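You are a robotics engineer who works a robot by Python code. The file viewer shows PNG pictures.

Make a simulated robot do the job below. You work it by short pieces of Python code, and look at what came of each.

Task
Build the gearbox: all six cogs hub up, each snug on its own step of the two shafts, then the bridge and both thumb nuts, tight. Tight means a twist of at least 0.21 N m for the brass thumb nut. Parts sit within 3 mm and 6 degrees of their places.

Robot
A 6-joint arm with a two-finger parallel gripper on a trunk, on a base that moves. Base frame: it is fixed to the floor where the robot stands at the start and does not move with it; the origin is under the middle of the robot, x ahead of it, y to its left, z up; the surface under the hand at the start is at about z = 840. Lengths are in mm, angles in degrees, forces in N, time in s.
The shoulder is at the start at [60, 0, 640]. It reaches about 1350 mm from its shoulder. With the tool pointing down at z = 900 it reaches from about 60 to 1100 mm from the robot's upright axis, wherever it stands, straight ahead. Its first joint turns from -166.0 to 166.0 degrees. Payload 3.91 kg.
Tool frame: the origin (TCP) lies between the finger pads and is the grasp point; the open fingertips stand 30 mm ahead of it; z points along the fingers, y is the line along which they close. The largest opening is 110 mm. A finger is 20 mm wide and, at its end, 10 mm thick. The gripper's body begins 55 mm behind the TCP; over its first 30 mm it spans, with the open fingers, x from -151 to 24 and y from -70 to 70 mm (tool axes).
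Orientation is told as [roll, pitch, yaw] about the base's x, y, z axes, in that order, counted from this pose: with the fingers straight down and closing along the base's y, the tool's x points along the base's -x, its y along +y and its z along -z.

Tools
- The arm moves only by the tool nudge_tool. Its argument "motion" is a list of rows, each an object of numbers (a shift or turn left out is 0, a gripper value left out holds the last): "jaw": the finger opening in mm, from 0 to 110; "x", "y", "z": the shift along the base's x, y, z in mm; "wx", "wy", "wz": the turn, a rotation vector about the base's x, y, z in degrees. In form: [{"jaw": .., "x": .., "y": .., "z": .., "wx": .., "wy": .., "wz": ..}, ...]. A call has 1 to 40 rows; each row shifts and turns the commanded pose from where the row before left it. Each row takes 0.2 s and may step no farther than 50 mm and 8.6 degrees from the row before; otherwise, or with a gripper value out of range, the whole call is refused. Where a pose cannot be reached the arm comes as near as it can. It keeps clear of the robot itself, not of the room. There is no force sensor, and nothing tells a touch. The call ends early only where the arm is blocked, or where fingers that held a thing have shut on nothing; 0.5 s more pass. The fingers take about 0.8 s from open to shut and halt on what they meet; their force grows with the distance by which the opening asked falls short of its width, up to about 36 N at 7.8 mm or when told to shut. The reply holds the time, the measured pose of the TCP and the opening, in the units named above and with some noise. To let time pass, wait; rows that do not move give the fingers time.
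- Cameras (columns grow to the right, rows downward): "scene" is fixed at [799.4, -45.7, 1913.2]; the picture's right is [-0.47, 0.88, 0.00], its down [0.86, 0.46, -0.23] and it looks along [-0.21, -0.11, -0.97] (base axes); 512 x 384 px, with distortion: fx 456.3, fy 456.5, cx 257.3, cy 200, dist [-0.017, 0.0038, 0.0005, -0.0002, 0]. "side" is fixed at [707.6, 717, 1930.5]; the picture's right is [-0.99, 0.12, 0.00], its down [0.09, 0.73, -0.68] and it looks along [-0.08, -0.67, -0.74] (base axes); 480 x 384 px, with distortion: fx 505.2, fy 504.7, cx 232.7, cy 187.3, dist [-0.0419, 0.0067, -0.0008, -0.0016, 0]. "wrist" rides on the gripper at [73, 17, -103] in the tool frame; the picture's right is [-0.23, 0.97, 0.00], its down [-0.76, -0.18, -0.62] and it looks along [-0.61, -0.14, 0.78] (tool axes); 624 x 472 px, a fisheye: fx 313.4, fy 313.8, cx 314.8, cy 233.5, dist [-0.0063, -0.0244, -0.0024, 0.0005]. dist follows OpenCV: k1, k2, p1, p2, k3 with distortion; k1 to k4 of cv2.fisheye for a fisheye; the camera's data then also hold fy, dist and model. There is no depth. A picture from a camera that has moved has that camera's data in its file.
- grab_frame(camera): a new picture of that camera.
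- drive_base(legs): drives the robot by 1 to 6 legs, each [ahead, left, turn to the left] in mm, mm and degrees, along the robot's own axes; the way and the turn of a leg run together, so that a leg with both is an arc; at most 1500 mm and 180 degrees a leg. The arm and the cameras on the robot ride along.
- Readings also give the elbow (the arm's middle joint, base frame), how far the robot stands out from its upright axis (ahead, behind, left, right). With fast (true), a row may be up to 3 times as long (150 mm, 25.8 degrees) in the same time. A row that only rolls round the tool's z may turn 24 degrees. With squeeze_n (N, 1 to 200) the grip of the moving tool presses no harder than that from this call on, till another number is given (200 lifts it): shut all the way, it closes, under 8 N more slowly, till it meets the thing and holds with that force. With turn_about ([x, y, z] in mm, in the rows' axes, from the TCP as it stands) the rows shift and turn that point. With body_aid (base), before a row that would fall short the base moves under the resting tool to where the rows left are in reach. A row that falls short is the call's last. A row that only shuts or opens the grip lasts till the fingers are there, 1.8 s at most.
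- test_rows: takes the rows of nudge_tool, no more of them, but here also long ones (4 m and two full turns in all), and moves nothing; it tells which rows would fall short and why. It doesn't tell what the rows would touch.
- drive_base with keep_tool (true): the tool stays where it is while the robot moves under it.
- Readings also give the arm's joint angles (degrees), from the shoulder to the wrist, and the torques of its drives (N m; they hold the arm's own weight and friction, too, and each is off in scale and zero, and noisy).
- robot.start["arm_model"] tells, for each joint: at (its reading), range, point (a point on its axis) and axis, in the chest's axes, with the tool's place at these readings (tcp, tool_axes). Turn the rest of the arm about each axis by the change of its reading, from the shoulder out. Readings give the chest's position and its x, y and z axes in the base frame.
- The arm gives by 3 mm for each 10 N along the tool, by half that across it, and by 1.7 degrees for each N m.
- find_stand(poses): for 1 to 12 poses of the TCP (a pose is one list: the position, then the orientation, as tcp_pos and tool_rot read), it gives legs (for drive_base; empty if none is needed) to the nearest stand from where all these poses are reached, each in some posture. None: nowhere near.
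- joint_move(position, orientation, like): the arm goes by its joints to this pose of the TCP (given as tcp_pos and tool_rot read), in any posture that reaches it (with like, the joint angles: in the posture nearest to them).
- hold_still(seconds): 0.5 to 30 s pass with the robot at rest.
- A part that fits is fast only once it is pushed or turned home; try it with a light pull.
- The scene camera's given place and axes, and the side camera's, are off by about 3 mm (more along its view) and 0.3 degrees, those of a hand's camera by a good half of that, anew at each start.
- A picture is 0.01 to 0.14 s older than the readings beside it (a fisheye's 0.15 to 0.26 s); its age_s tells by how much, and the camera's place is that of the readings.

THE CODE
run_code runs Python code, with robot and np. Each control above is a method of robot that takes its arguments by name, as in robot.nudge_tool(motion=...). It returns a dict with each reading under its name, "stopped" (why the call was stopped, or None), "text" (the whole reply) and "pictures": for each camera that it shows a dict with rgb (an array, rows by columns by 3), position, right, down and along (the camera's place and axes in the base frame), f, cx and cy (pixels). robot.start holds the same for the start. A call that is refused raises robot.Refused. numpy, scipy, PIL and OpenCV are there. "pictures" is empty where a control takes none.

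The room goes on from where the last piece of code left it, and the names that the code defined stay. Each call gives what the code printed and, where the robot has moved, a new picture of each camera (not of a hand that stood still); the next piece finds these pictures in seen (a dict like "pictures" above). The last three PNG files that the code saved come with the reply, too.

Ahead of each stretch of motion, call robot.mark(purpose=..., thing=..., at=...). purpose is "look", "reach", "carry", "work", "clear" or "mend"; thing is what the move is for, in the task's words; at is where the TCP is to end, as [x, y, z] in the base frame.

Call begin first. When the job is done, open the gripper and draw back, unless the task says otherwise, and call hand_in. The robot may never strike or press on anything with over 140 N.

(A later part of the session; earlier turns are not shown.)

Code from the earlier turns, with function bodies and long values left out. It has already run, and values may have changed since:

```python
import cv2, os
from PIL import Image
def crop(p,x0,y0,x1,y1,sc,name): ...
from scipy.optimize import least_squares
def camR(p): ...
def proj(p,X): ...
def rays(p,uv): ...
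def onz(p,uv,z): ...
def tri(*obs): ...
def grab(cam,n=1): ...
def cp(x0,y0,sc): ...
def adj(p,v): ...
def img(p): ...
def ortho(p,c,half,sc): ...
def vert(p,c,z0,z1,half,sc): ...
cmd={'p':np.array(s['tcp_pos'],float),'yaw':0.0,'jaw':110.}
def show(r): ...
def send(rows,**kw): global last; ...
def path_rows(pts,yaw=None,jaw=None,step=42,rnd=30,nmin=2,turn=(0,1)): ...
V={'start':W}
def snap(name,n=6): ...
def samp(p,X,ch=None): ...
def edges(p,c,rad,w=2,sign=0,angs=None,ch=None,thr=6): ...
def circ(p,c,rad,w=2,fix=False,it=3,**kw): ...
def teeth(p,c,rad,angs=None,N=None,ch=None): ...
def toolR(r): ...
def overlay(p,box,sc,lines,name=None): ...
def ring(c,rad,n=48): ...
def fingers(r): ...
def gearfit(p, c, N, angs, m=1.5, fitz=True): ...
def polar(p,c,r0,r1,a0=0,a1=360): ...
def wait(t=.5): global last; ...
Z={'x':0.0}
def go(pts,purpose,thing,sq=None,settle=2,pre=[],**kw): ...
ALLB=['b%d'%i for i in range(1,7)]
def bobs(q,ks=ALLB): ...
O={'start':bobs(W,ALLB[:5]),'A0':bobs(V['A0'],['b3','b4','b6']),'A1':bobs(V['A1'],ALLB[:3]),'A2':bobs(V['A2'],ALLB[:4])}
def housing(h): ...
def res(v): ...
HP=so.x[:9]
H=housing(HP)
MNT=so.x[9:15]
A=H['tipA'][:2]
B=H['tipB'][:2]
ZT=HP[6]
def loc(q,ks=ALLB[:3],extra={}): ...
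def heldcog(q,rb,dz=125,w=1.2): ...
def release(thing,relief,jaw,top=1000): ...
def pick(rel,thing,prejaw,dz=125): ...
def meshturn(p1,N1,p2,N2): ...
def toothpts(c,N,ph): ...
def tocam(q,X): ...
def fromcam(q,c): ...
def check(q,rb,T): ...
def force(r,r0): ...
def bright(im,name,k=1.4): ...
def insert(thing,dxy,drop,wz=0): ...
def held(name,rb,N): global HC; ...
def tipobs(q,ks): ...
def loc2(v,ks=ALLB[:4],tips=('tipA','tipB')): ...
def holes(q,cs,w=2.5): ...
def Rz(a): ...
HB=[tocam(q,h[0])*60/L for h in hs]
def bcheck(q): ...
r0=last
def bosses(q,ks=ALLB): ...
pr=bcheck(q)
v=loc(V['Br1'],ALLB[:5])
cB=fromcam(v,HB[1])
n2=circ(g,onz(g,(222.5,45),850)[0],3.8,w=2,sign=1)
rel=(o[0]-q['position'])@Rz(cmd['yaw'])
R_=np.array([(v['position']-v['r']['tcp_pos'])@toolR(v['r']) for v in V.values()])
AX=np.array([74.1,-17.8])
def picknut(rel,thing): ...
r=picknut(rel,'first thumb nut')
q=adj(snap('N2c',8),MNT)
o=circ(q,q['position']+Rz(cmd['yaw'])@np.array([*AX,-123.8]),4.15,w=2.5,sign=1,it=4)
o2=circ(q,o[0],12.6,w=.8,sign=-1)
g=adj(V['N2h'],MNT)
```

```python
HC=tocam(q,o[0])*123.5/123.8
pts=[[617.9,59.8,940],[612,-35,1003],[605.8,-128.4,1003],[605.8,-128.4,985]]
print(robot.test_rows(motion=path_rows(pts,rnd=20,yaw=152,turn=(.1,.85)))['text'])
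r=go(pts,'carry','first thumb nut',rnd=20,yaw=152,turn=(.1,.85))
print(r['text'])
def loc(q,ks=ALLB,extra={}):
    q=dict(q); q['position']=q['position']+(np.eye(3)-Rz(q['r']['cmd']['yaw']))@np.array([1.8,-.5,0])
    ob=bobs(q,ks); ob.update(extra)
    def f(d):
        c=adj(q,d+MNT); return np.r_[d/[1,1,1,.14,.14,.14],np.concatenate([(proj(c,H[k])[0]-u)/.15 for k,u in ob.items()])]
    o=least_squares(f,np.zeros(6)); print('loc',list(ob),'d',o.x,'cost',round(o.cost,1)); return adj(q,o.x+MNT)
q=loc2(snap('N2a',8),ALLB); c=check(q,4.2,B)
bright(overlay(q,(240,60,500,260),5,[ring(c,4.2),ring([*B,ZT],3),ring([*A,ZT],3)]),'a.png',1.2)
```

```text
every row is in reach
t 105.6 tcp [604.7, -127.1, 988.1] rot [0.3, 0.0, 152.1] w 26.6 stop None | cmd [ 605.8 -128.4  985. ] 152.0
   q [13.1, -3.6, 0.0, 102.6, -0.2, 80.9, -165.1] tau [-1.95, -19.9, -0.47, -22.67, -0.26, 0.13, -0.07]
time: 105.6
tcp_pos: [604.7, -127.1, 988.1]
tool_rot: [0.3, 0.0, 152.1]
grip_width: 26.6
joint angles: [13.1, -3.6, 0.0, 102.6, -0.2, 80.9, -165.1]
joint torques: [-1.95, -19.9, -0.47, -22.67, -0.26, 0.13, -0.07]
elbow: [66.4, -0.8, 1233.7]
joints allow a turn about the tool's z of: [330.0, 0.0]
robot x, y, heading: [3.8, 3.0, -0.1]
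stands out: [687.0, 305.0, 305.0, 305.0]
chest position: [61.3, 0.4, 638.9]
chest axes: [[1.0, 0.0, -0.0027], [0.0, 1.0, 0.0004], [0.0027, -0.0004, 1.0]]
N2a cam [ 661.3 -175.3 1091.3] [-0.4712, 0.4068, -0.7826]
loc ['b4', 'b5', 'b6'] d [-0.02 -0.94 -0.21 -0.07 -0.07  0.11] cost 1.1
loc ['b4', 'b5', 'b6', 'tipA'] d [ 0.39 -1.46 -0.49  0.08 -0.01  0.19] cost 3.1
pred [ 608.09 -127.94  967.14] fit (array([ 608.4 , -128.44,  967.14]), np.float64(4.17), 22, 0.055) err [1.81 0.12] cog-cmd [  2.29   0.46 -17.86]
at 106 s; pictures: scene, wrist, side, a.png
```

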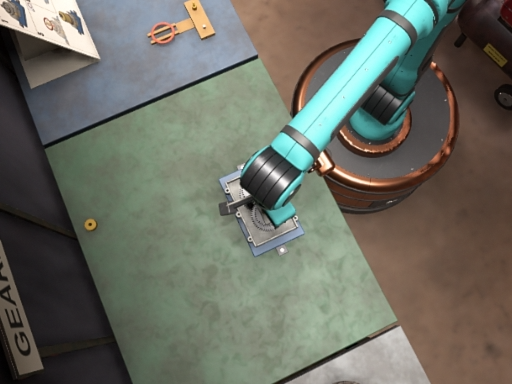

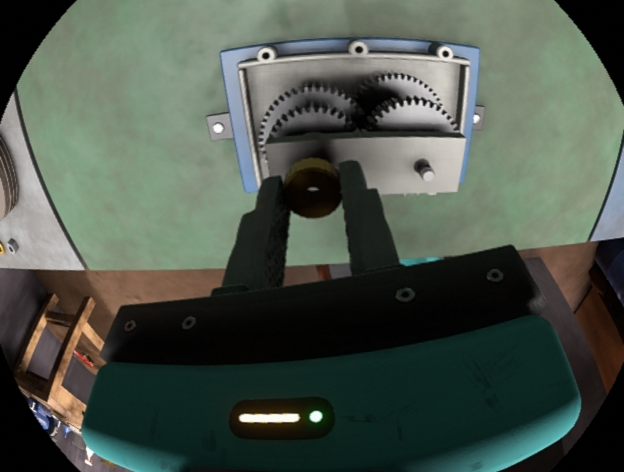

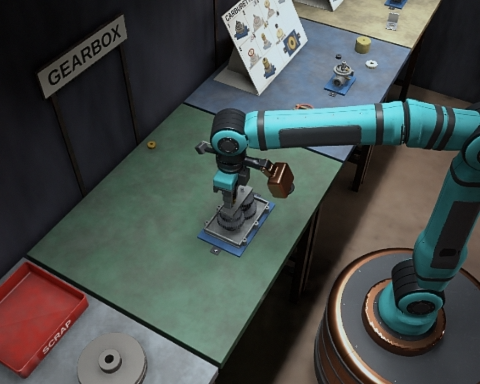

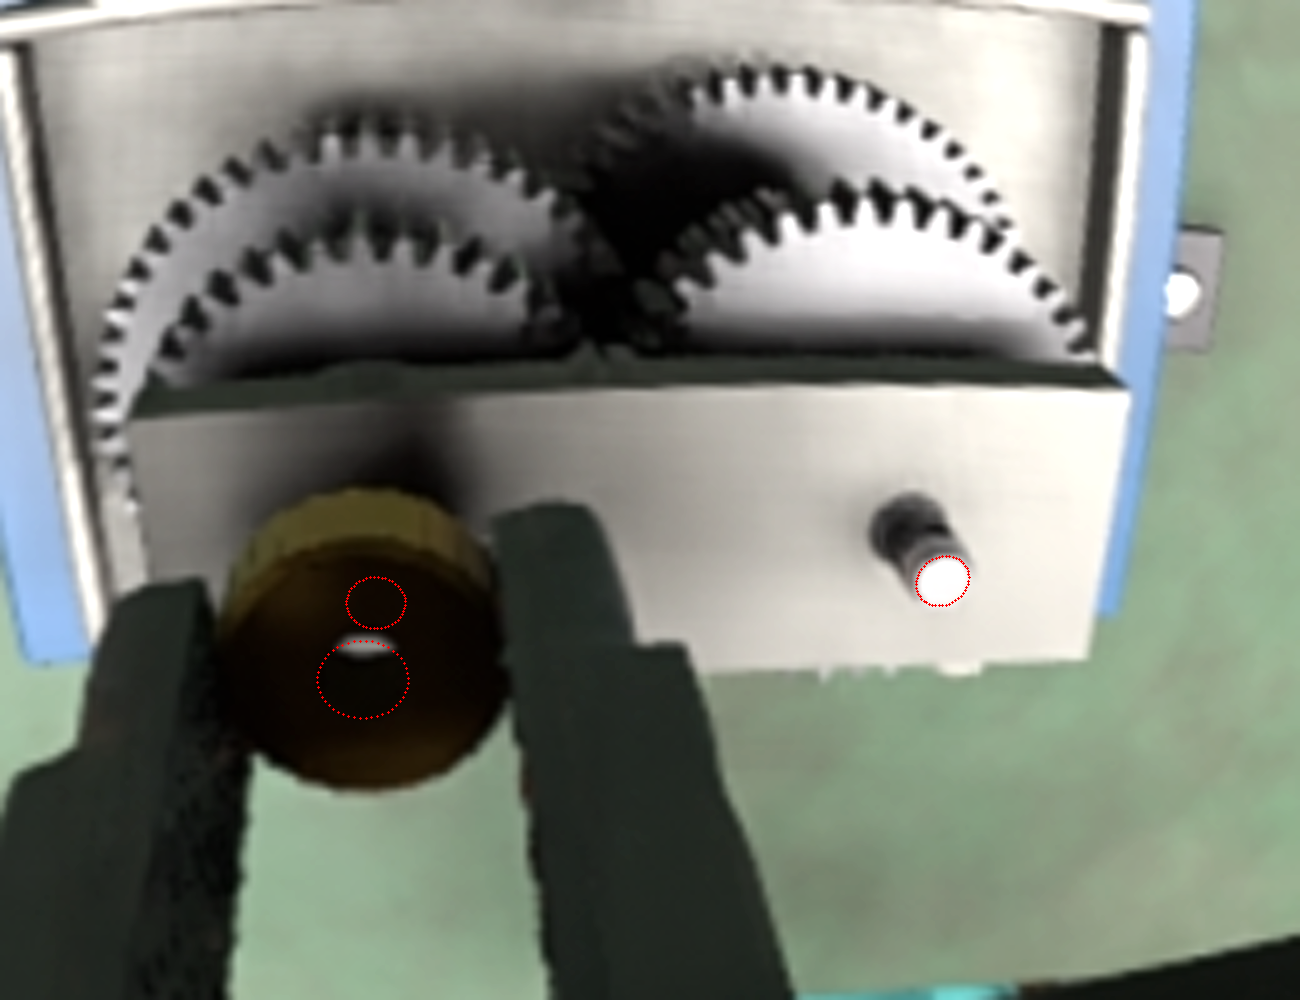

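```python
import io,contextlib
O2={n:dict(O[n]) for n in ('A0','A1')}
with contextlib.redirect_stdout(io.StringIO()):
    for n,ks in [('A2',ALLB[:4]),('A5',ALLB[:4]),('B1',ALLB[:3]+['b5']),('B3',ALLB[:4]),('B4',ALLB[:3]),('A7',ALLB[:3]),('A8',ALLB[:4]),('A9',ALLB[:4]),('B5',ALLB[:5]),('B7',ALLB[:5]),('B8',ALLB[:5]),('Br1',ALLB[:5]),('Br3',ALLB[:5]),('Br4',ALLB[:5]),('N2a',ALLB[3:])]:
        v=loc(V[n],ks); O2[n]=bobs(v,ks); O2[n].update(tipobs(v,['tipA','tipB']))
print({n:list(o) for n,o in O2.items()})
vn=list(O2)
def res(v):
    Hh=housing(np.r_[HP[:3],v[:3],HP[6],HP[7],v[3]]); o=[]
    for i,n in enumerate(vn):
        d=v[4+6*i:10+6*i]; c=adj(V[n],d+MNT); o+=list(d/([2.5,2.5,2.5,.14,.14,.14] if n[0]=='N' or n[:2]=='Br' else [1,1,1,.14,.14,.14]))
        for k,u in O2[n].items(): o+=list((proj(c,Hh[k])[0]-u)/.12)
    return np.array(o)
s2=least_squares(res,np.r_[HP[3:6],HP[8],np.zeros(6*len(vn))],loss='soft_l1'); print(s2.cost,len(s2.fun),s2.x[:4],HP[3:6],HP[8]); print(s2.x[4:].reshape(-1,6))
v=adj(V['N2a'],s2.x[-6:]+MNT); print(fromcam(v,HC)[:2]-B)
for vv in (adj(V['N2c'],MNT),v):
    c=fromcam(vv,HC); y=vv['r']['cmd']['yaw']
    E1=edges(vv,c,13,w=1.5,angs=y-13+np.arange(-40,41,4),ch=(1,-1,0),sign=-1,thr=2); E2=edges(vv,c-[0,0,11],14,w=1.5,angs=y+167+np.arange(-40,41,4),ch=(1,0,-1),sign=-1,thr=2)
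    E3=edges(vv,c,13,w=1.5,angs=y-13+np.arange(-40,41,4),sign=1,thr=2); E4=edges(vv,c-[0,0,11],14,w=1.5,angs=y+167+np.arange(-40,41,4),sign=1,thr=2)
    print([round(float(np.median(np.hypot(*(E[:,:2]-c[:2]).T))),2) for E in (E1,E2,E3,E4)])
Image.fromarray(np.hstack([(255*(overlay(vv,(270,145,360,235),7,[ring(fromcam(vv,HC),4.2),ring(fromcam(vv,HC),12.8)])/255.)**.5).astype(np.uint8) for vv in (adj(V['N2c'],MNT),v)])).save('a.png')
```

```text
{'A0': ['b3', 'b4', 'b6', 'tipA', 'tipB', 'flA'], 'A1': ['b1', 'b2', 'b3', 'tipA', 'tipB'], 'A2': ['b1', 'b2', 'b3'], 'A5': ['b1', 'b2', 'b3', 'b4', 'tipB'], 'B1': ['b1', 'b2', 'b3', 'b5', 'tipA'], 'B3': ['b1', 'b2', 'b3', 'b4', 'tipA'], 'B4': ['b1', 'b2', 'b3', 'tipA'], 'A7': ['b1', 'b2', 'b3', 'tipB'], 'A8': ['b1', 'b2', 'b3', 'b4', 'tipA', 'tipB'], 'A9': ['b1', 'b2', 'b3', 'b4', 'tipA', 'tipB'], 'B5': ['b1', 'b2', 'b3', 'b4', 'b5', 'tipA', 'tipB'], 'B7': ['b1', 'b2', 'b3', 'b4', 'b5', 'tipA'], 'B8': ['b1', 'b2', 'b3', 'b4', 'b5', 'tipA', 'tipB'], 'Br1': ['b1', 'b2', 'b3', 'b4', 'b5'], 'Br3': ['b1', 'b2', 'b3', 'b4', 'b5', 'tipA'], 'Br4': ['b1', 'b2', 'b3', 'b4', 'b5'], 'N2a': ['b4', 'b5', 'b6', 'tipA']}
50.69513274414897 280 [ 63.83  57.87 867.77  -3.94] [ 63.7   57.72 868.27] -4.003334741257501
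[[-0.43 -0.25 -0.27  0.09 -0.09  0.11]
 [-0.58  0.68 -0.08 -0.08  0.   -0.05]
 [ 0.8  -0.4   0.11 -0.04  0.04 -0.01]
 [ 0.54  1.13 -1.96 -0.04  0.04  0.01]
 [ 1.04  1.07 -0.78 -0.05  0.02  0.18]
 [ 1.17 -0.31 -0.75 -0.01  0.02  0.1 ]
 [ 0.4  -0.5   1.12  0.02  0.03 -0.01]
 [-0.34  2.42 -1.74  0.06  0.14  0.14]
 [-0.17 -1.6  -0.64 -0.02 -0.    0.15]
 [-0.23 -0.17 -0.98 -0.02  0.03  0.18]
 [ 1.03 -1.15  1.37 -0.05 -0.04  0.07]
 [ 0.6  -0.17  1.83 -0.06 -0.    0.09]
 [ 0.38 -0.49  0.02 -0.05  0.02  0.04]
 [-1.35  0.63 -0.22 -0.04  0.07  0.15]
 [-1.21 -1.72 -2.01  0.03  0.14  0.13]
 [-1.97 -1.89 -1.12 -0.08  0.    0.11]
 [-0.16 -4.1  -2.89  0.03  0.05  0.24]]
[1.89 0.06]
[13.2, 13.95, 13.2, 14.05]
[13.0, 14.35, 12.8, 14.4]
at 106 s; pictures: a.png
```

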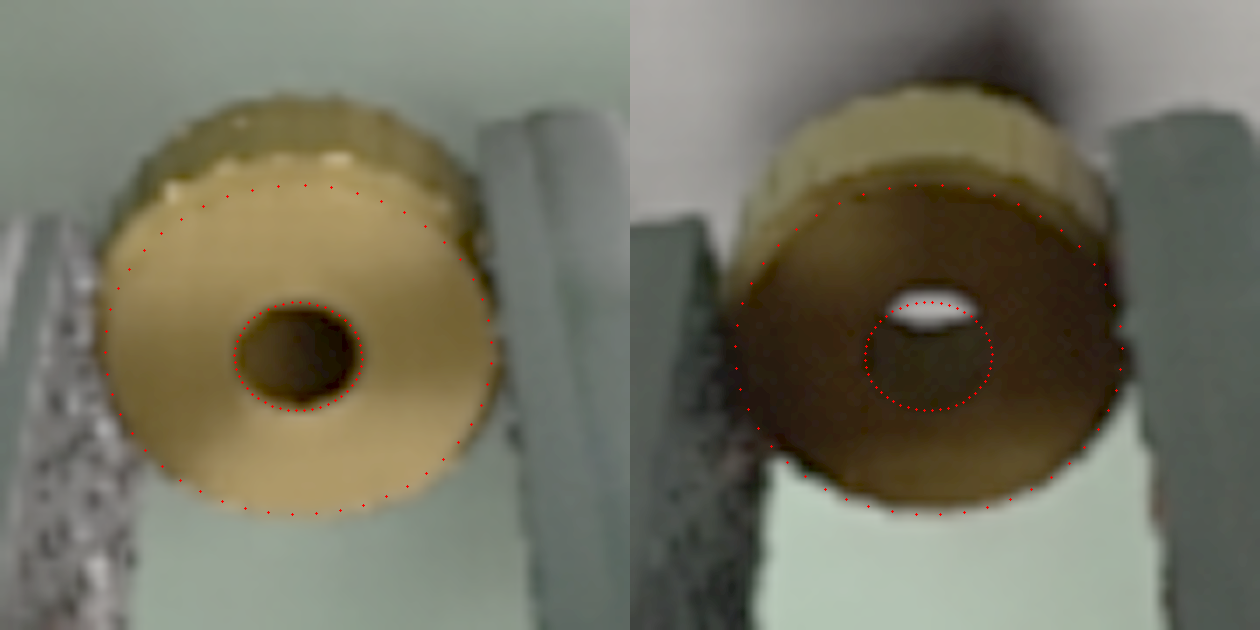

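```python
HP=np.r_[HP[:3],s2.x[:3],HP[6],HP[7],s2.x[3]]; H=housing(HP); MNT=MNT+[0,0,0,-.02,.04,.11]
HC=tocam(v,fromcam(v,HC)+[.15,-.13,-.25])
robot.mark(purpose='carry',thing='first thumb nut',at=[603.8,-128.4,981.5])
r=send([{'x':-1.9,'z':-1.2},{'z':-2.2},Z,Z])
q=loc2(snap('N2b',8),ALLB[3:]); c=check(q,4.2,B)
```

```text
t 106.6 tcp [603.8, -127.4, 983.9] rot [0.3, 0.0, 152.1] w 26.6 stop None | cmd [ 603.9 -128.4  981.6] 152.0
   q [13.1, -3.8, 0.0, 103.2, -0.2, 80.5, -165.2] tau [-0.94, -19.62, -0.54, -22.6, -0.28, 0.12, -0.19]
N2b cam [ 657.8 -175.1 1087.5] [-0.4716, 0.4064, -0.7825]
loc ['b4', 'b5', 'b6'] d [-0.54 -1.93 -0.52 -0.14 -0.    0.08] cost 3.1
loc ['b4', 'b5', 'b6', 'tipA'] d [-0.1  -1.95 -0.78 -0.1   0.07  0.17] cost 3.9
pred [ 605.97 -127.96  962.75] fit (array([ 606.32, -128.51,  962.75]), np.float64(3.76), 25, 0.073) err [-0.32  0.1 ] cog-cmd [  2.07   0.44 -18.85]
at 107 s; pictures: scene, wrist, side
```

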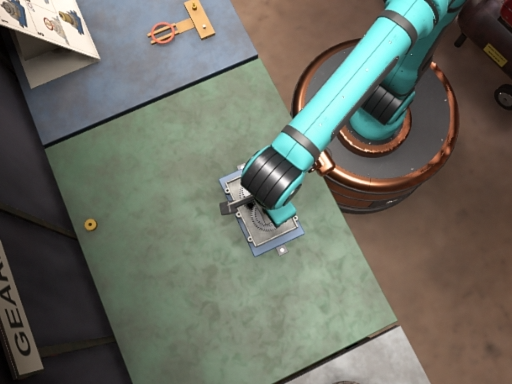

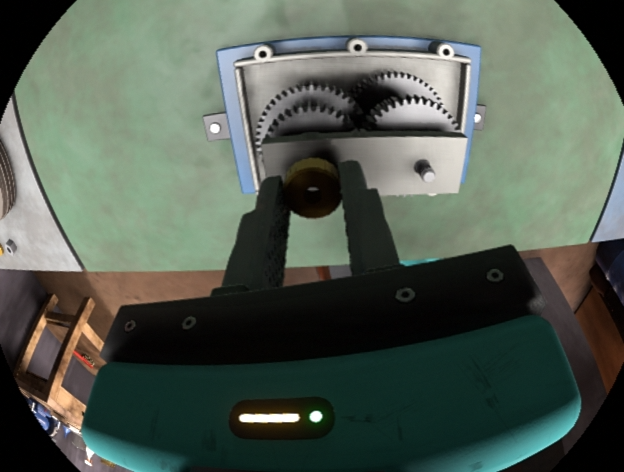

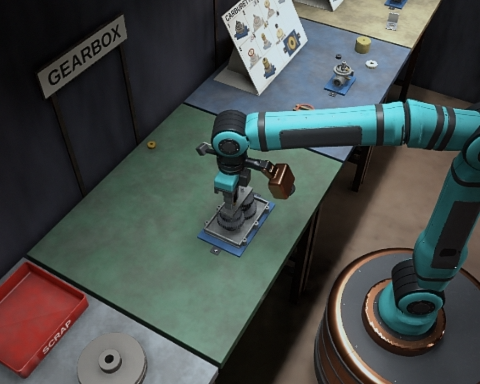

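```python
r0=last
robot.mark(purpose='carry',thing='first thumb nut',at=[604.2,-128.4,976])
r=send([{'x':.3,'z':-1},{'z':-1.5},{'z':-1.5},{'z':-1.5},Z,Z]); print('F',force(r,r0))
q=loc2(snap('N2d',8),ALLB[3:]); c=check(q,4.2,B)
def gam(im,name): Image.fromarray((255*(im/255.)**.6).astype(np.uint8)).save(name)
gam(overlay(q,(240,110,470,240),6,[ring(c,4.2),ring([*B,ZT],3),ring([*A,ZT],3)]),'a.png')
```

```text
t 107.9 tcp [603.3, -128.0, 978.0] rot [0.3, 0.0, 152.1] w 26.6 stop None | cmd [ 604.2 -128.4  976.1] 152.0
   q [13.2, -3.7, 0.0, 103.7, -0.2, 79.9, -165.2] tau [-1.34, -19.44, -0.36, -22.84, -0.33, 0.11, -0.15]
F -0.4137931034482732
N2d cam [ 658.3 -175.  1081.8] [-0.4709, 0.4064, -0.783]
loc ['b4', 'b5', 'b6'] d [ 0.18 -1.63  0.13 -0.09 -0.   -0.02] cost 2.0
loc ['b4', 'b5', 'b6', 'tipA'] d [ 0.67 -1.63 -0.16 -0.05  0.08  0.07] cost 3.1
pred [ 605.53 -127.93  956.79] fit (array([ 605.43, -127.69,  956.79]), np.float64(4.51), 47, 0.086) err [-0.76  0.13] cog-cmd [  1.33   0.47 -19.31]
at 108 s; pictures: scene, wrist, side, a.png
```

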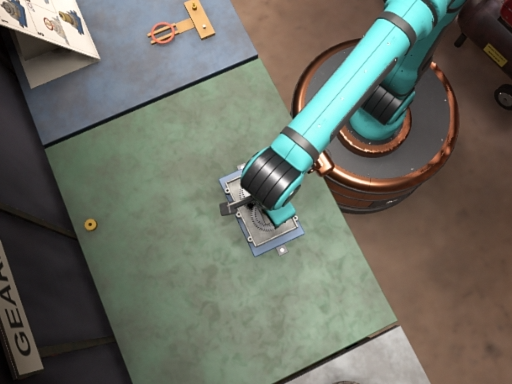

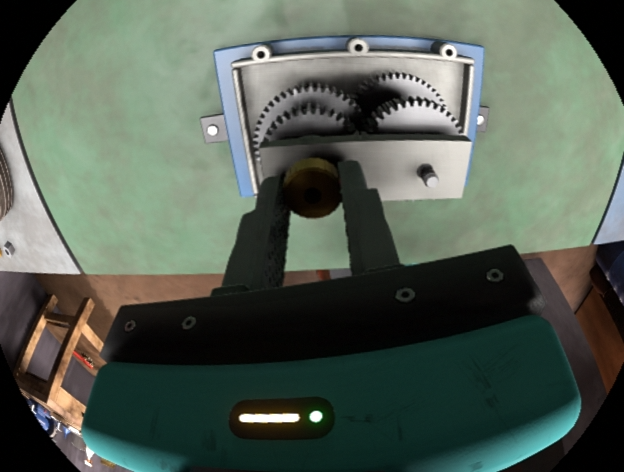

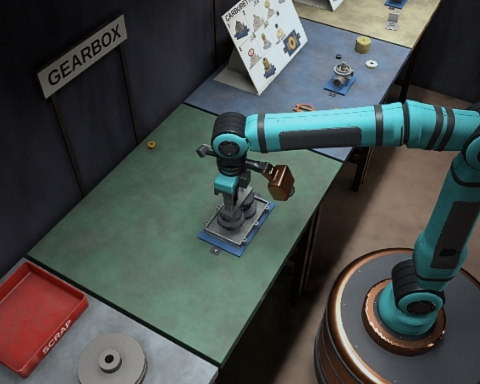

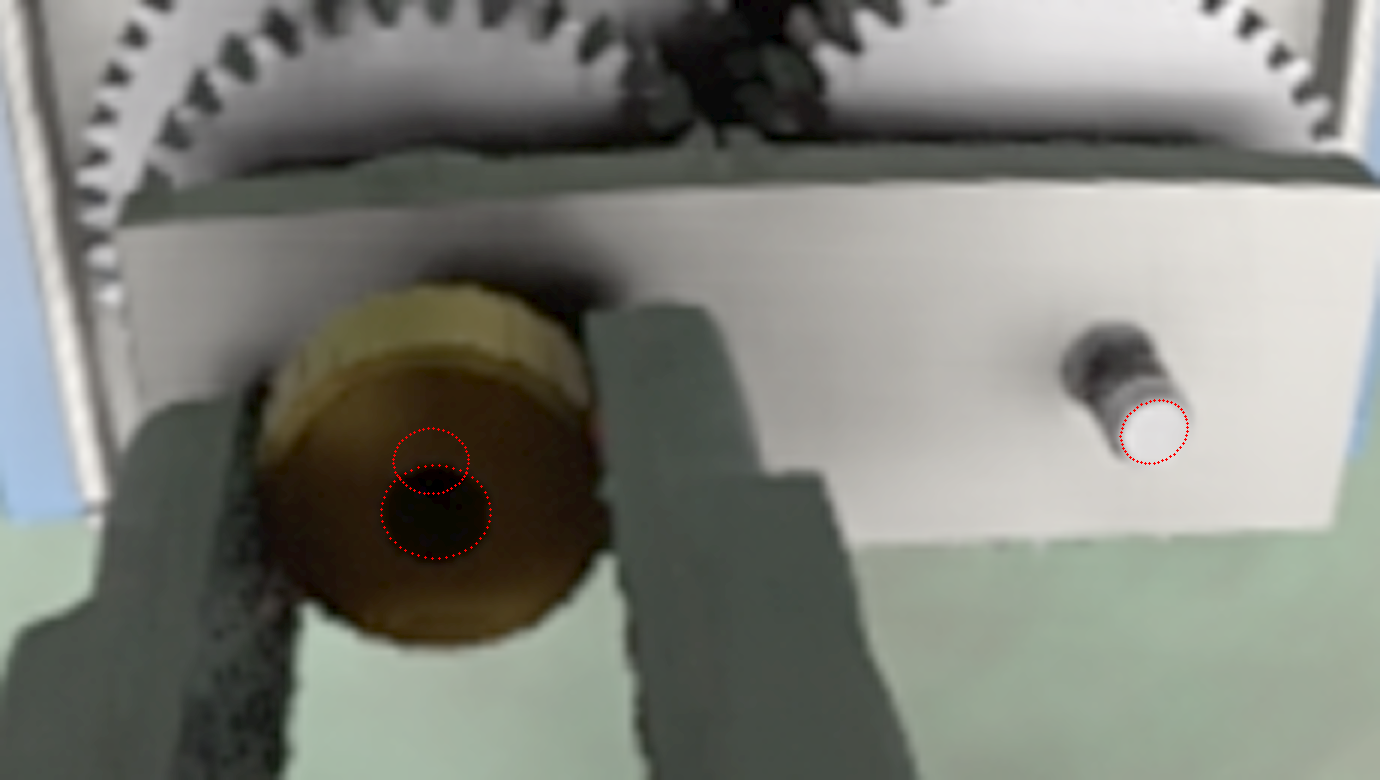

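```python
robot.mark(purpose='carry',thing='first thumb nut',at=[604.8,-128.4,971])
r=send([{'x':.6,'z':-1.5},{'z':-2},{'z':-1.5},Z,Z]); print('F',force(r,r0))
q=loc2(snap('N2e',8),ALLB[3:]); c=check(q,4.2,B)
gam(overlay(q,(240,110,470,240),6,[ring(c,4.2),ring([*B,ZT],3),ring([*A,ZT],3)]),'a.png')
```

```text
t 109.0 tcp [602.6, -126.6, 974.4] rot [0.3, 0.0, 152.1] w 26.5 stop None | cmd [ 604.8 -128.4  971.1] 152.0
   q [13.1, -3.7, 0.0, 104.0, -0.2, 79.6, -165.2] tau [-1.86, -17.92, -0.34, -20.57, -0.29, 0.33, -0.18]
F 3.500000000000002
N2e cam [ 659.3 -175.2 1077.6] [-0.4713, 0.4074, -0.7823]
loc ['b4', 'b5', 'b6'] d [ 0.47 -1.03 -0.11 -0.07 -0.01 -0.08] cost 1.1
loc ['b4', 'b5', 'b6', 'tipA'] d [ 0.85 -0.92 -0.33 -0.05  0.06 -0.01] cost 1.9
pred [ 606.   -127.87  953.24] fit (array([ 605.78, -127.7 ,  953.24]), np.float64(4.43), 70, 0.092) err [-0.29  0.19] cog-cmd [  1.2    0.53 -17.86]
at 109 s; pictures: scene, wrist, side, a.png
```

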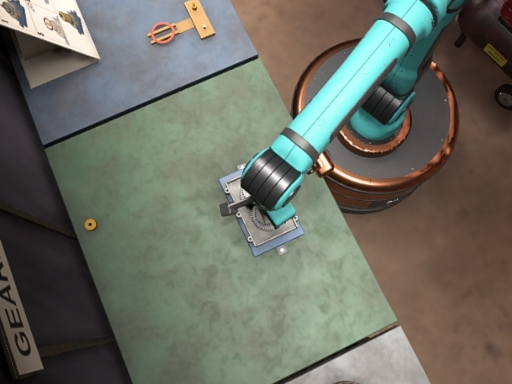

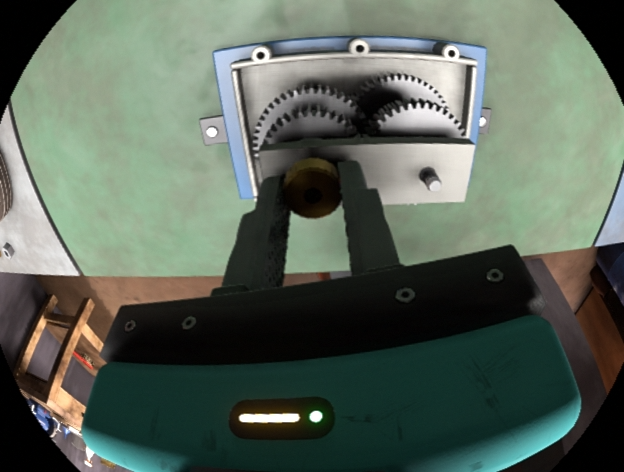

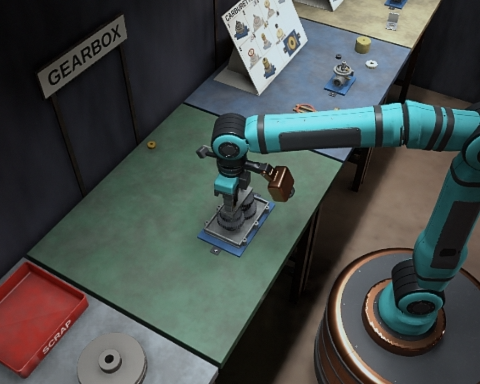

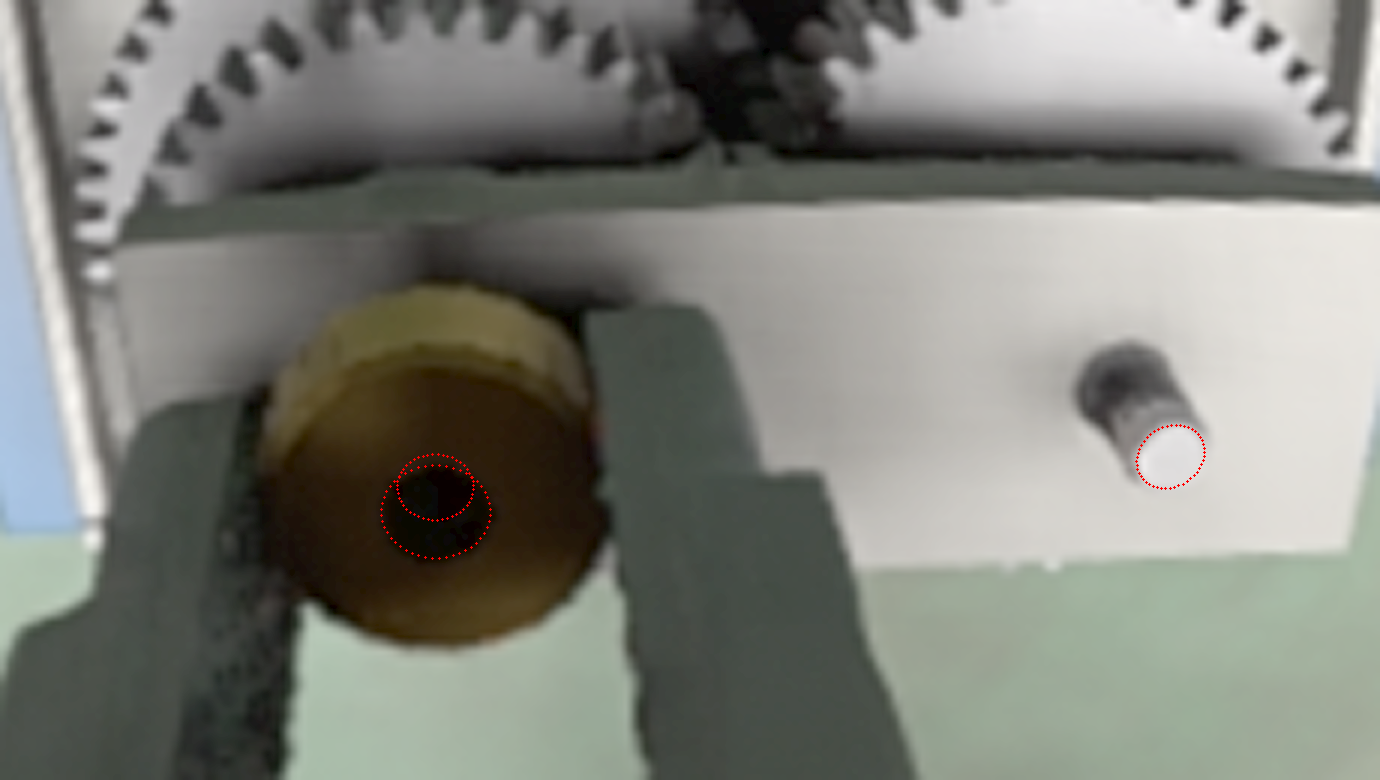

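```python
def roll(a,mx=23):
    n=2
    while True:
        v=np.minimum(np.minimum(np.arange(1,n+1),np.arange(n,0,-1)),2.); v=v/v.sum()*a
        if np.abs(v).max()<=mx: return [{'wz':float(x)} for x in v]
        n+=1
robot.mark(purpose='work',thing='first thumb nut',at=[605.2,-128.5,970])
r=send([{'x':.4,'y':-.1,'z':-1.3}]+roll(-155)+[Z,Z],squeeze_n=20); print('F',force(r,r0))
q=loc2(snap('N2f',8),ALLB[:3]); c=check(q,4.2,B)
gam(overlay(q,(160,100,400,240),6,[ring(c,4.2),ring([*B,ZT],3),ring([*A,ZT],3)]),'a.png')
```

```text
t 111.4 tcp [605.2, -127.0, 972.9] rot [0.1, -0.2, -2.5] w 26.5 stop None | cmd [ 605.2 -128.5  969.8] -3.0
   q [13.2, -3.6, 0.0, 104.1, 0.1, 79.2, -10.8] tau [-1.83, -20.97, -0.62, -19.04, 0.13, 1.27, -0.18]
F 6.137931034482763
N2f cam [ 532.9 -106.1 1076.5] [0.6036, -0.167, -0.7796]
loc ['b1', 'b2', 'b3'] d [-2.52 -0.1   0.43 -0.01 -0.76  1.33] cost 76.7
loc ['b1', 'b2', 'b3', 'tipA'] d [-2.58  0.24  0.47 -0.09 -0.78  1.32] cost 77.4
pred [ 606.32 -128.37  952.51] fit (array([ 607.2 , -128.46,  952.51]), np.float64(4.33), 90, 0.052) err [ 0.03 -0.31] cog-cmd [  1.12   0.13 -17.29]
at 111 s; pictures: scene, wrist, side, a.png
```

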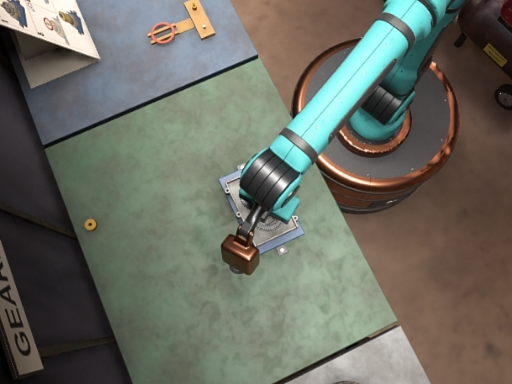

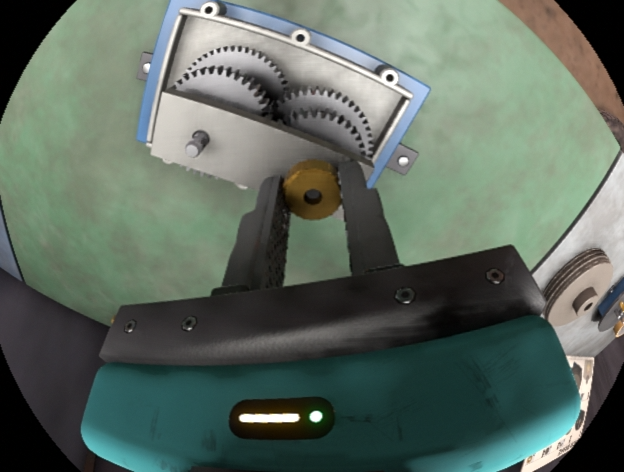

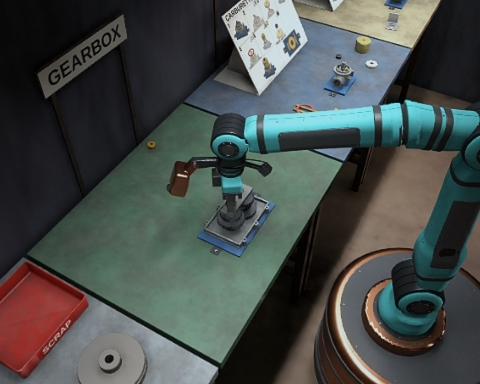

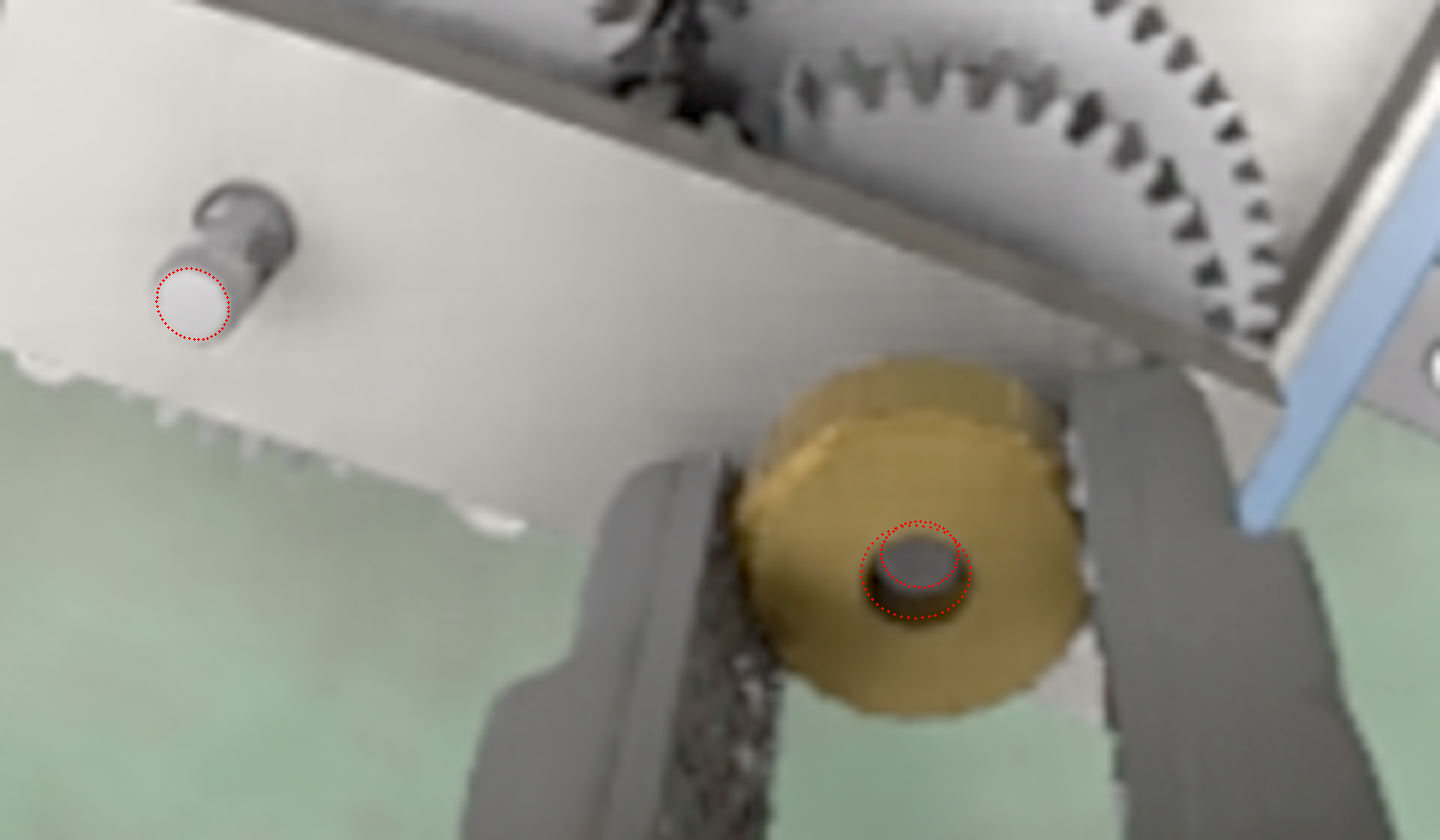

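```python
wait()
def nutz(q,T,z0):
    o=circ(q,[*T,z0],4.25,w=1.3,sign=1,thr=2); o2=circ(q,o[0],12.85,w=.7,thr=2)
    out=[]
    for k in (o,o2):
        d=k[0]-q['position']; t=np.dot(T-q['position'][:2],d[:2])/np.dot(d[:2],d[:2]); P=q['position']+t*d; out.append(P); print('nut top',P,'r',round(k[1]*t,2),k[2:],'rel',(P-q['position'])@Rz(q['r']['cmd']['yaw']))
    return out[0]
q=loc2(snap('N2g',10),ALLB[:3]); c=check(q,4.2,B); P=nutz(q,B,953)
nutz(loc2(V['N2e'],ALLB[3:]),B,953.5)
gam(overlay(q,(270,145,360,235),12,[ring(P,4.25),ring([*B,ZT],3.05),ring(P,12.85)]),'a.png')
```

```text
t 111.9 tcp [605.2, -127.0, 972.9] rot [0.0, -0.3, -2.7] w 26.5 stop None | cmd [ 605.2 -128.5  969.8] -3.0
   q [13.3, -3.6, 0.0, 104.1, 0.2, 79.2, -10.6] tau [-2.58, -20.12, -0.67, -19.4, -0.17, 1.67, -0.13]
N2g cam [ 532.8 -106.  1076.5] [0.6036, -0.168, -0.7794]
loc ['b1', 'b2', 'b3'] d [-0.56 -0.33  0.71 -0.    0.08  0.02] cost 0.9
loc ['b1', 'b2', 'b3', 'tipA'] d [-0.96 -0.21  0.52 -0.    0.01 -0.05] cost 1.9
pred [ 606.11 -128.26  952.33] fit (array([ 607.01, -128.35,  952.33]), np.float64(4.32), 90, 0.055) err [-0.17 -0.2 ] cog-cmd [  0.91   0.24 -17.47]
nut top [ 606.27 -128.13  953.57] r 4.28 (90, 0.053) rel [  74.55  -17.38 -122.39]
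nut top [ 606.34 -127.86  953.87] r 12.97 (84, 0.155) rel [  74.62  -17.1  -122.09]
loc ['b4', 'b5', 'b6'] d [ 0.47 -1.03 -0.11 -0.07 -0.01 -0.08] cost 1.1
loc ['b4', 'b5', 'b6', 'tipA'] d [ 0.85 -0.92 -0.33 -0.05  0.06 -0.01] cost 1.9
nut top [ 606.19 -128.17  954.32] r 4.35 (90, 0.099) rel [  73.31  -17.71 -122.97]
nut top [ 606.04 -128.34  954.31] r 12.88 (82, 0.149) rel [  73.36  -17.5  -122.98]
at 112 s; pictures: scene, wrist, side, a.png
```

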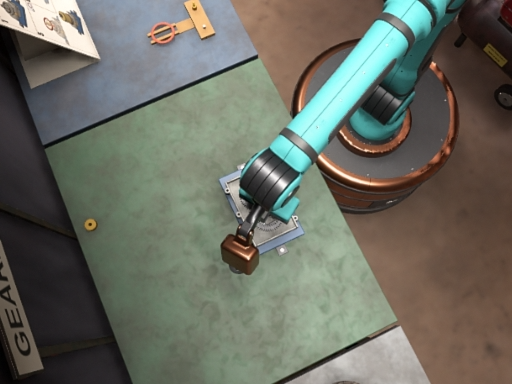

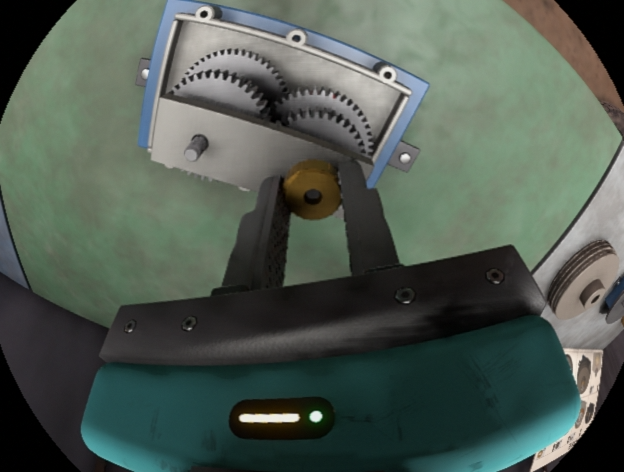

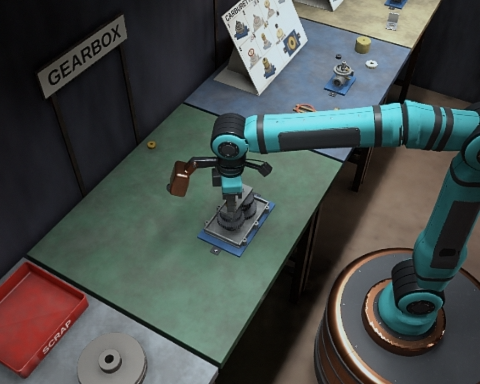

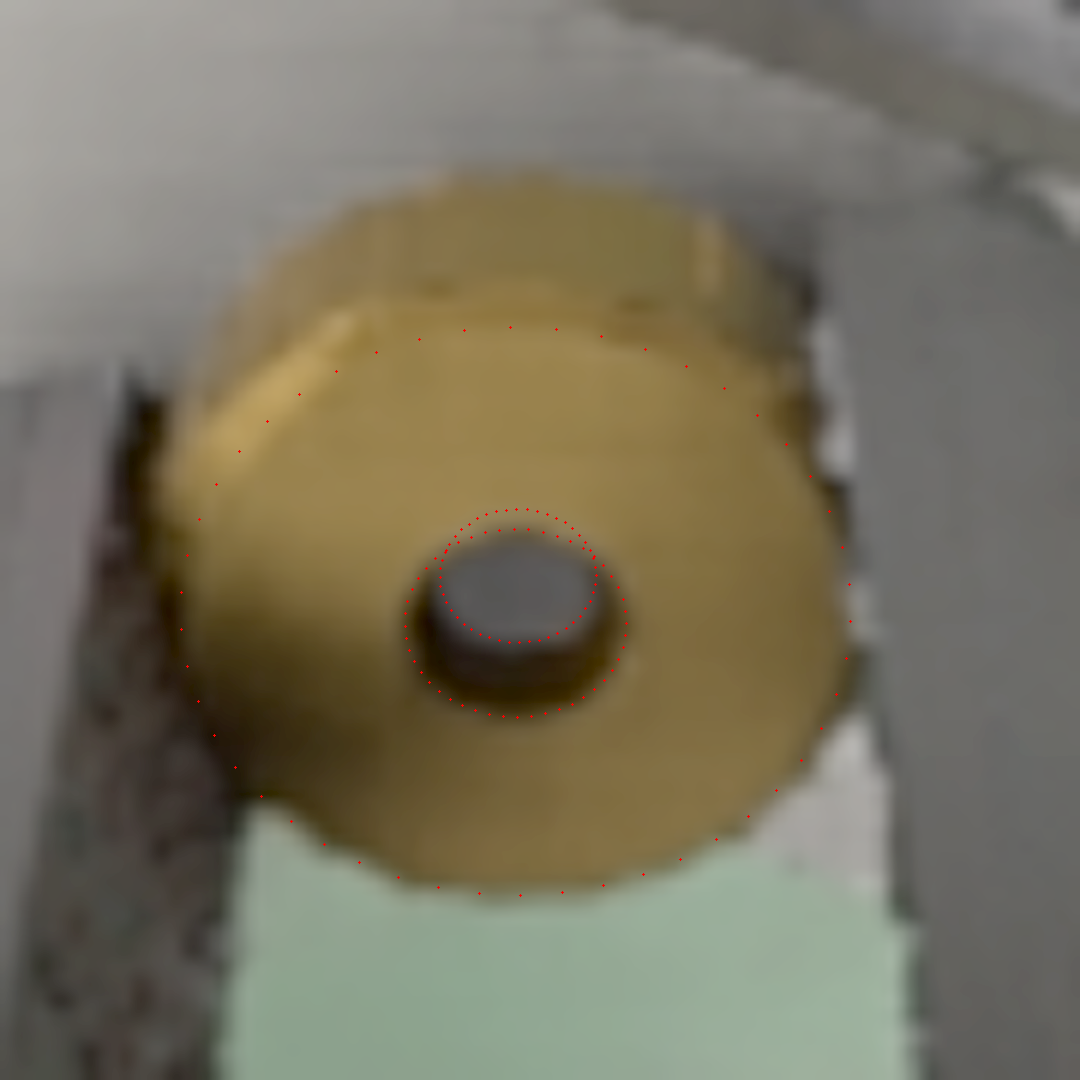

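```python
robot.mark(purpose='work',thing='first thumb nut',at=[605.5,-128.7,969.5])
r=send([{'x':.3,'y':-.2,'z':-.2}]+roll(-177)+[Z,Z,Z]); print('F',force(r,r0))
q=loc2(snap('N2i',10),ALLB[3:]); P=nutz(q,B,952.5)
gam(overlay(q,(240,110,470,260),6,[ring(P,4.25),ring([*B,ZT],3.05),ring([*A,ZT],3.05)]),'a.png')
```

```text
t 114.6 tcp [603.9, -128.2, 972.6] rot [0.3, -0.1, -179.7] w 26.5 stop None | cmd [ 605.5 -128.7  969.6] -180.0
   q [13.1, -3.6, 0.0, 104.2, -0.3, 79.3, 166.6] tau [-2.53, -16.99, -0.66, -21.97, -0.09, -0.57, -0.11]
F 1.0862068965517286
N2i cam [ 675.8 -142.7 1075.3] [-0.6087, 0.1344, -0.7819]
loc ['b4', 'b5', 'b6'] d [ 0.74 -0.73 -0.69 -0.08 -0.13  0.09] cost 1.7
loc ['b4', 'b5', 'b6', 'tipB'] d [ 0.71 -1.21 -0.65  0.02 -0.14  0.08] cost 2.6
nut top [ 606.29 -128.04  952.09] r 4.31 (65, 0.095) rel [  74.27  -16.66 -122.96]
nut top [ 606.28 -128.07  952.58] r 12.93 (75, 0.081) rel [  74.28  -16.62 -122.48]
at 115 s; pictures: scene, wrist, side, a.png
```

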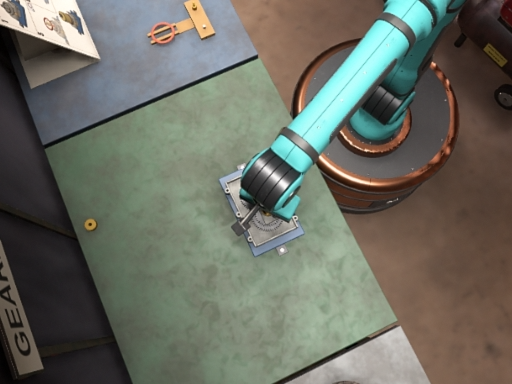

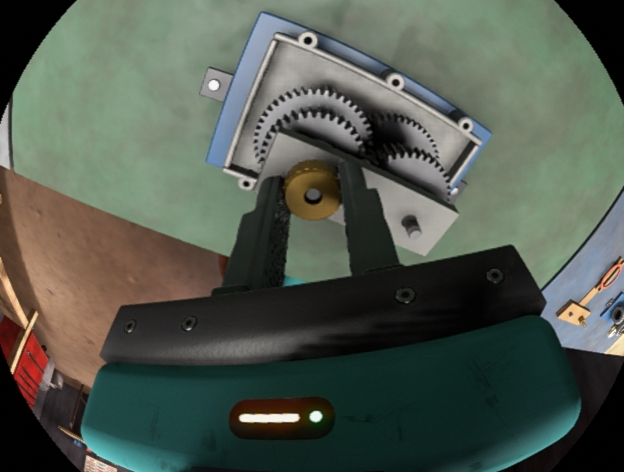

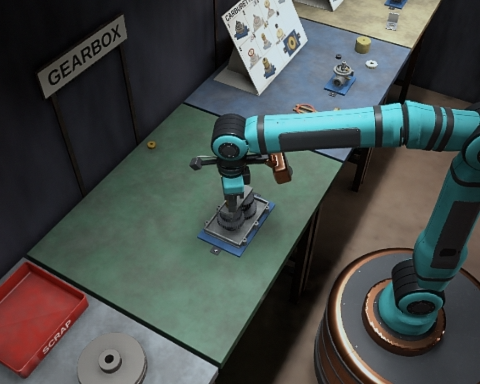

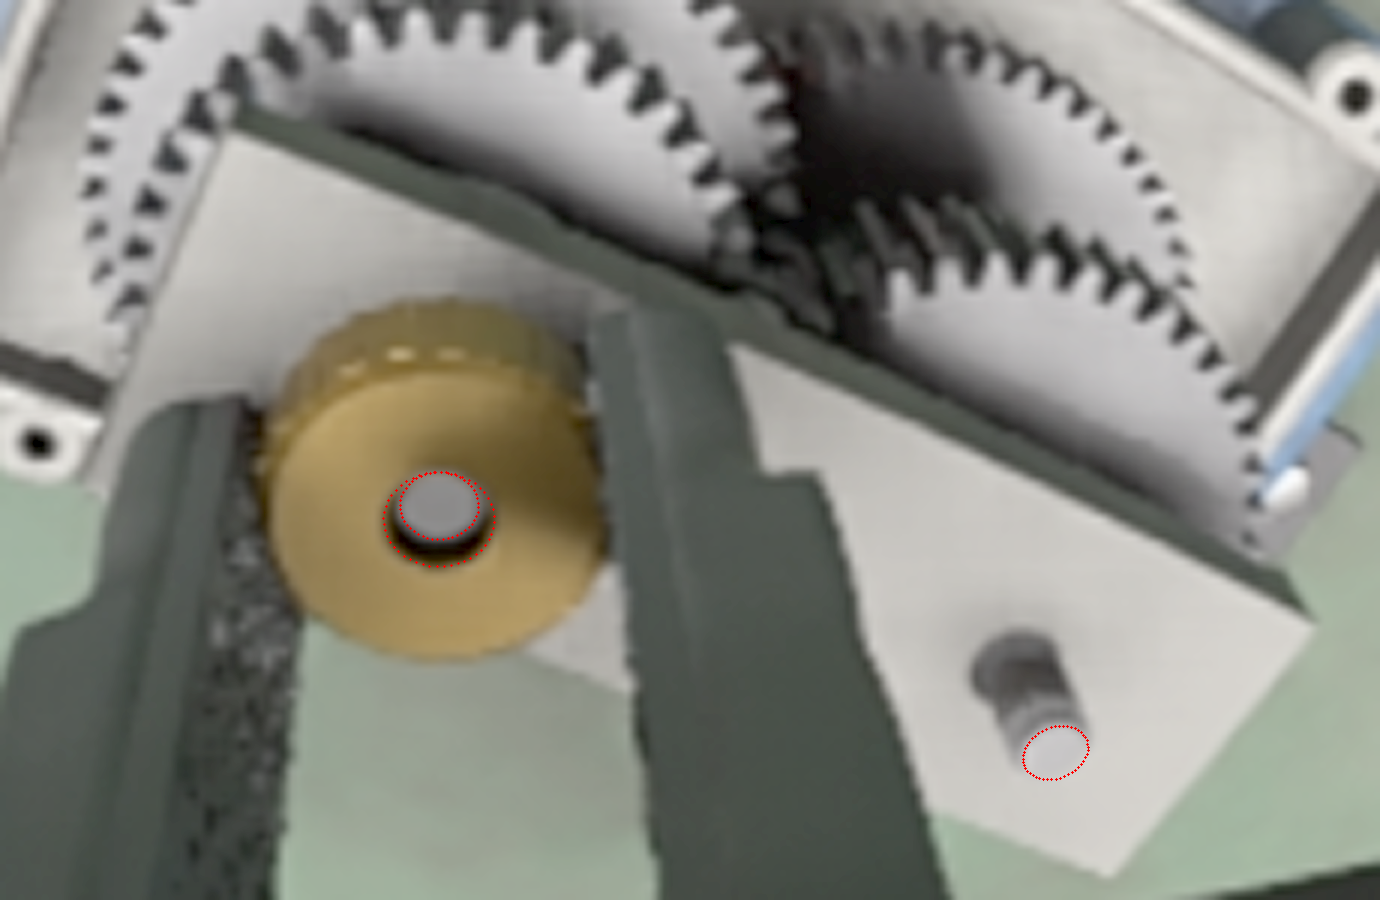

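```python
def regrip(thing,back):
    robot.mark(purpose='work',thing=thing,at=[float(x) for x in cmd['p']])
    return send([{'jaw':40}]+roll(back)+[Z,{'jaw':0}])
r=regrip('first thumb nut',332)
r=send([{'z':-1.3}]+roll(-332)+[Z,Z,Z]); print('F',force(r,r0))
q=loc2(snap('N2j',10),ALLB[3:]); P=nutz(q,B,950.5)
gam(overlay(q,(240,110,470,260),6,[ring(P,4.25),ring([*B,ZT],3.05),ring([*A,ZT],3.05)]),'a.png')
```

```text
t 119.9 tcp [603.1, -128.7, 970.2] rot [-0.2, -0.2, 152.1] w 26.4 stop None | cmd [ 605.5 -128.7  969.6] 152.0
   q [13.2, -3.5, 0.0, 104.2, 0.1, 79.3, -165.3] tau [-3.18, -18.25, -0.56, -23.1, 0.11, -0.07, -0.09]
t 124.0 tcp [604.1, -127.8, 969.2] rot [0.3, 0.0, 179.9] w 26.4 stop None | cmd [ 605.5 -128.7  968.3] -180.0
   q [13.1, -3.5, 0.0, 104.4, -0.2, 79.0, 167.0] tau [-2.74, -18.33, -0.65, -23.09, 0.12, -0.11, -0.06]
F -0.8448275862068939
N2j cam [ 677.4 -144.5 1073.7] [-0.6069, 0.1407, -0.7824]
loc ['b4', 'b5', 'b6'] d [ 0.2  -0.6   0.7  -0.01 -0.09  0.12] cost 1.5
loc ['b4', 'b5', 'b6', 'tipB'] d [ 0.08 -0.88  0.75  0.04 -0.12  0.09] cost 1.8
nut top [ 606.27 -128.14  951.05] r 4.4 (89, 0.09) rel [  74.93  -17.49 -121.51]
nut top [ 606.27 -128.13  951.83] r 13.0 (81, 0.093) rel [  74.93  -17.5  -120.73]
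at 124 s; pictures: scene, wrist, side, a.png
```

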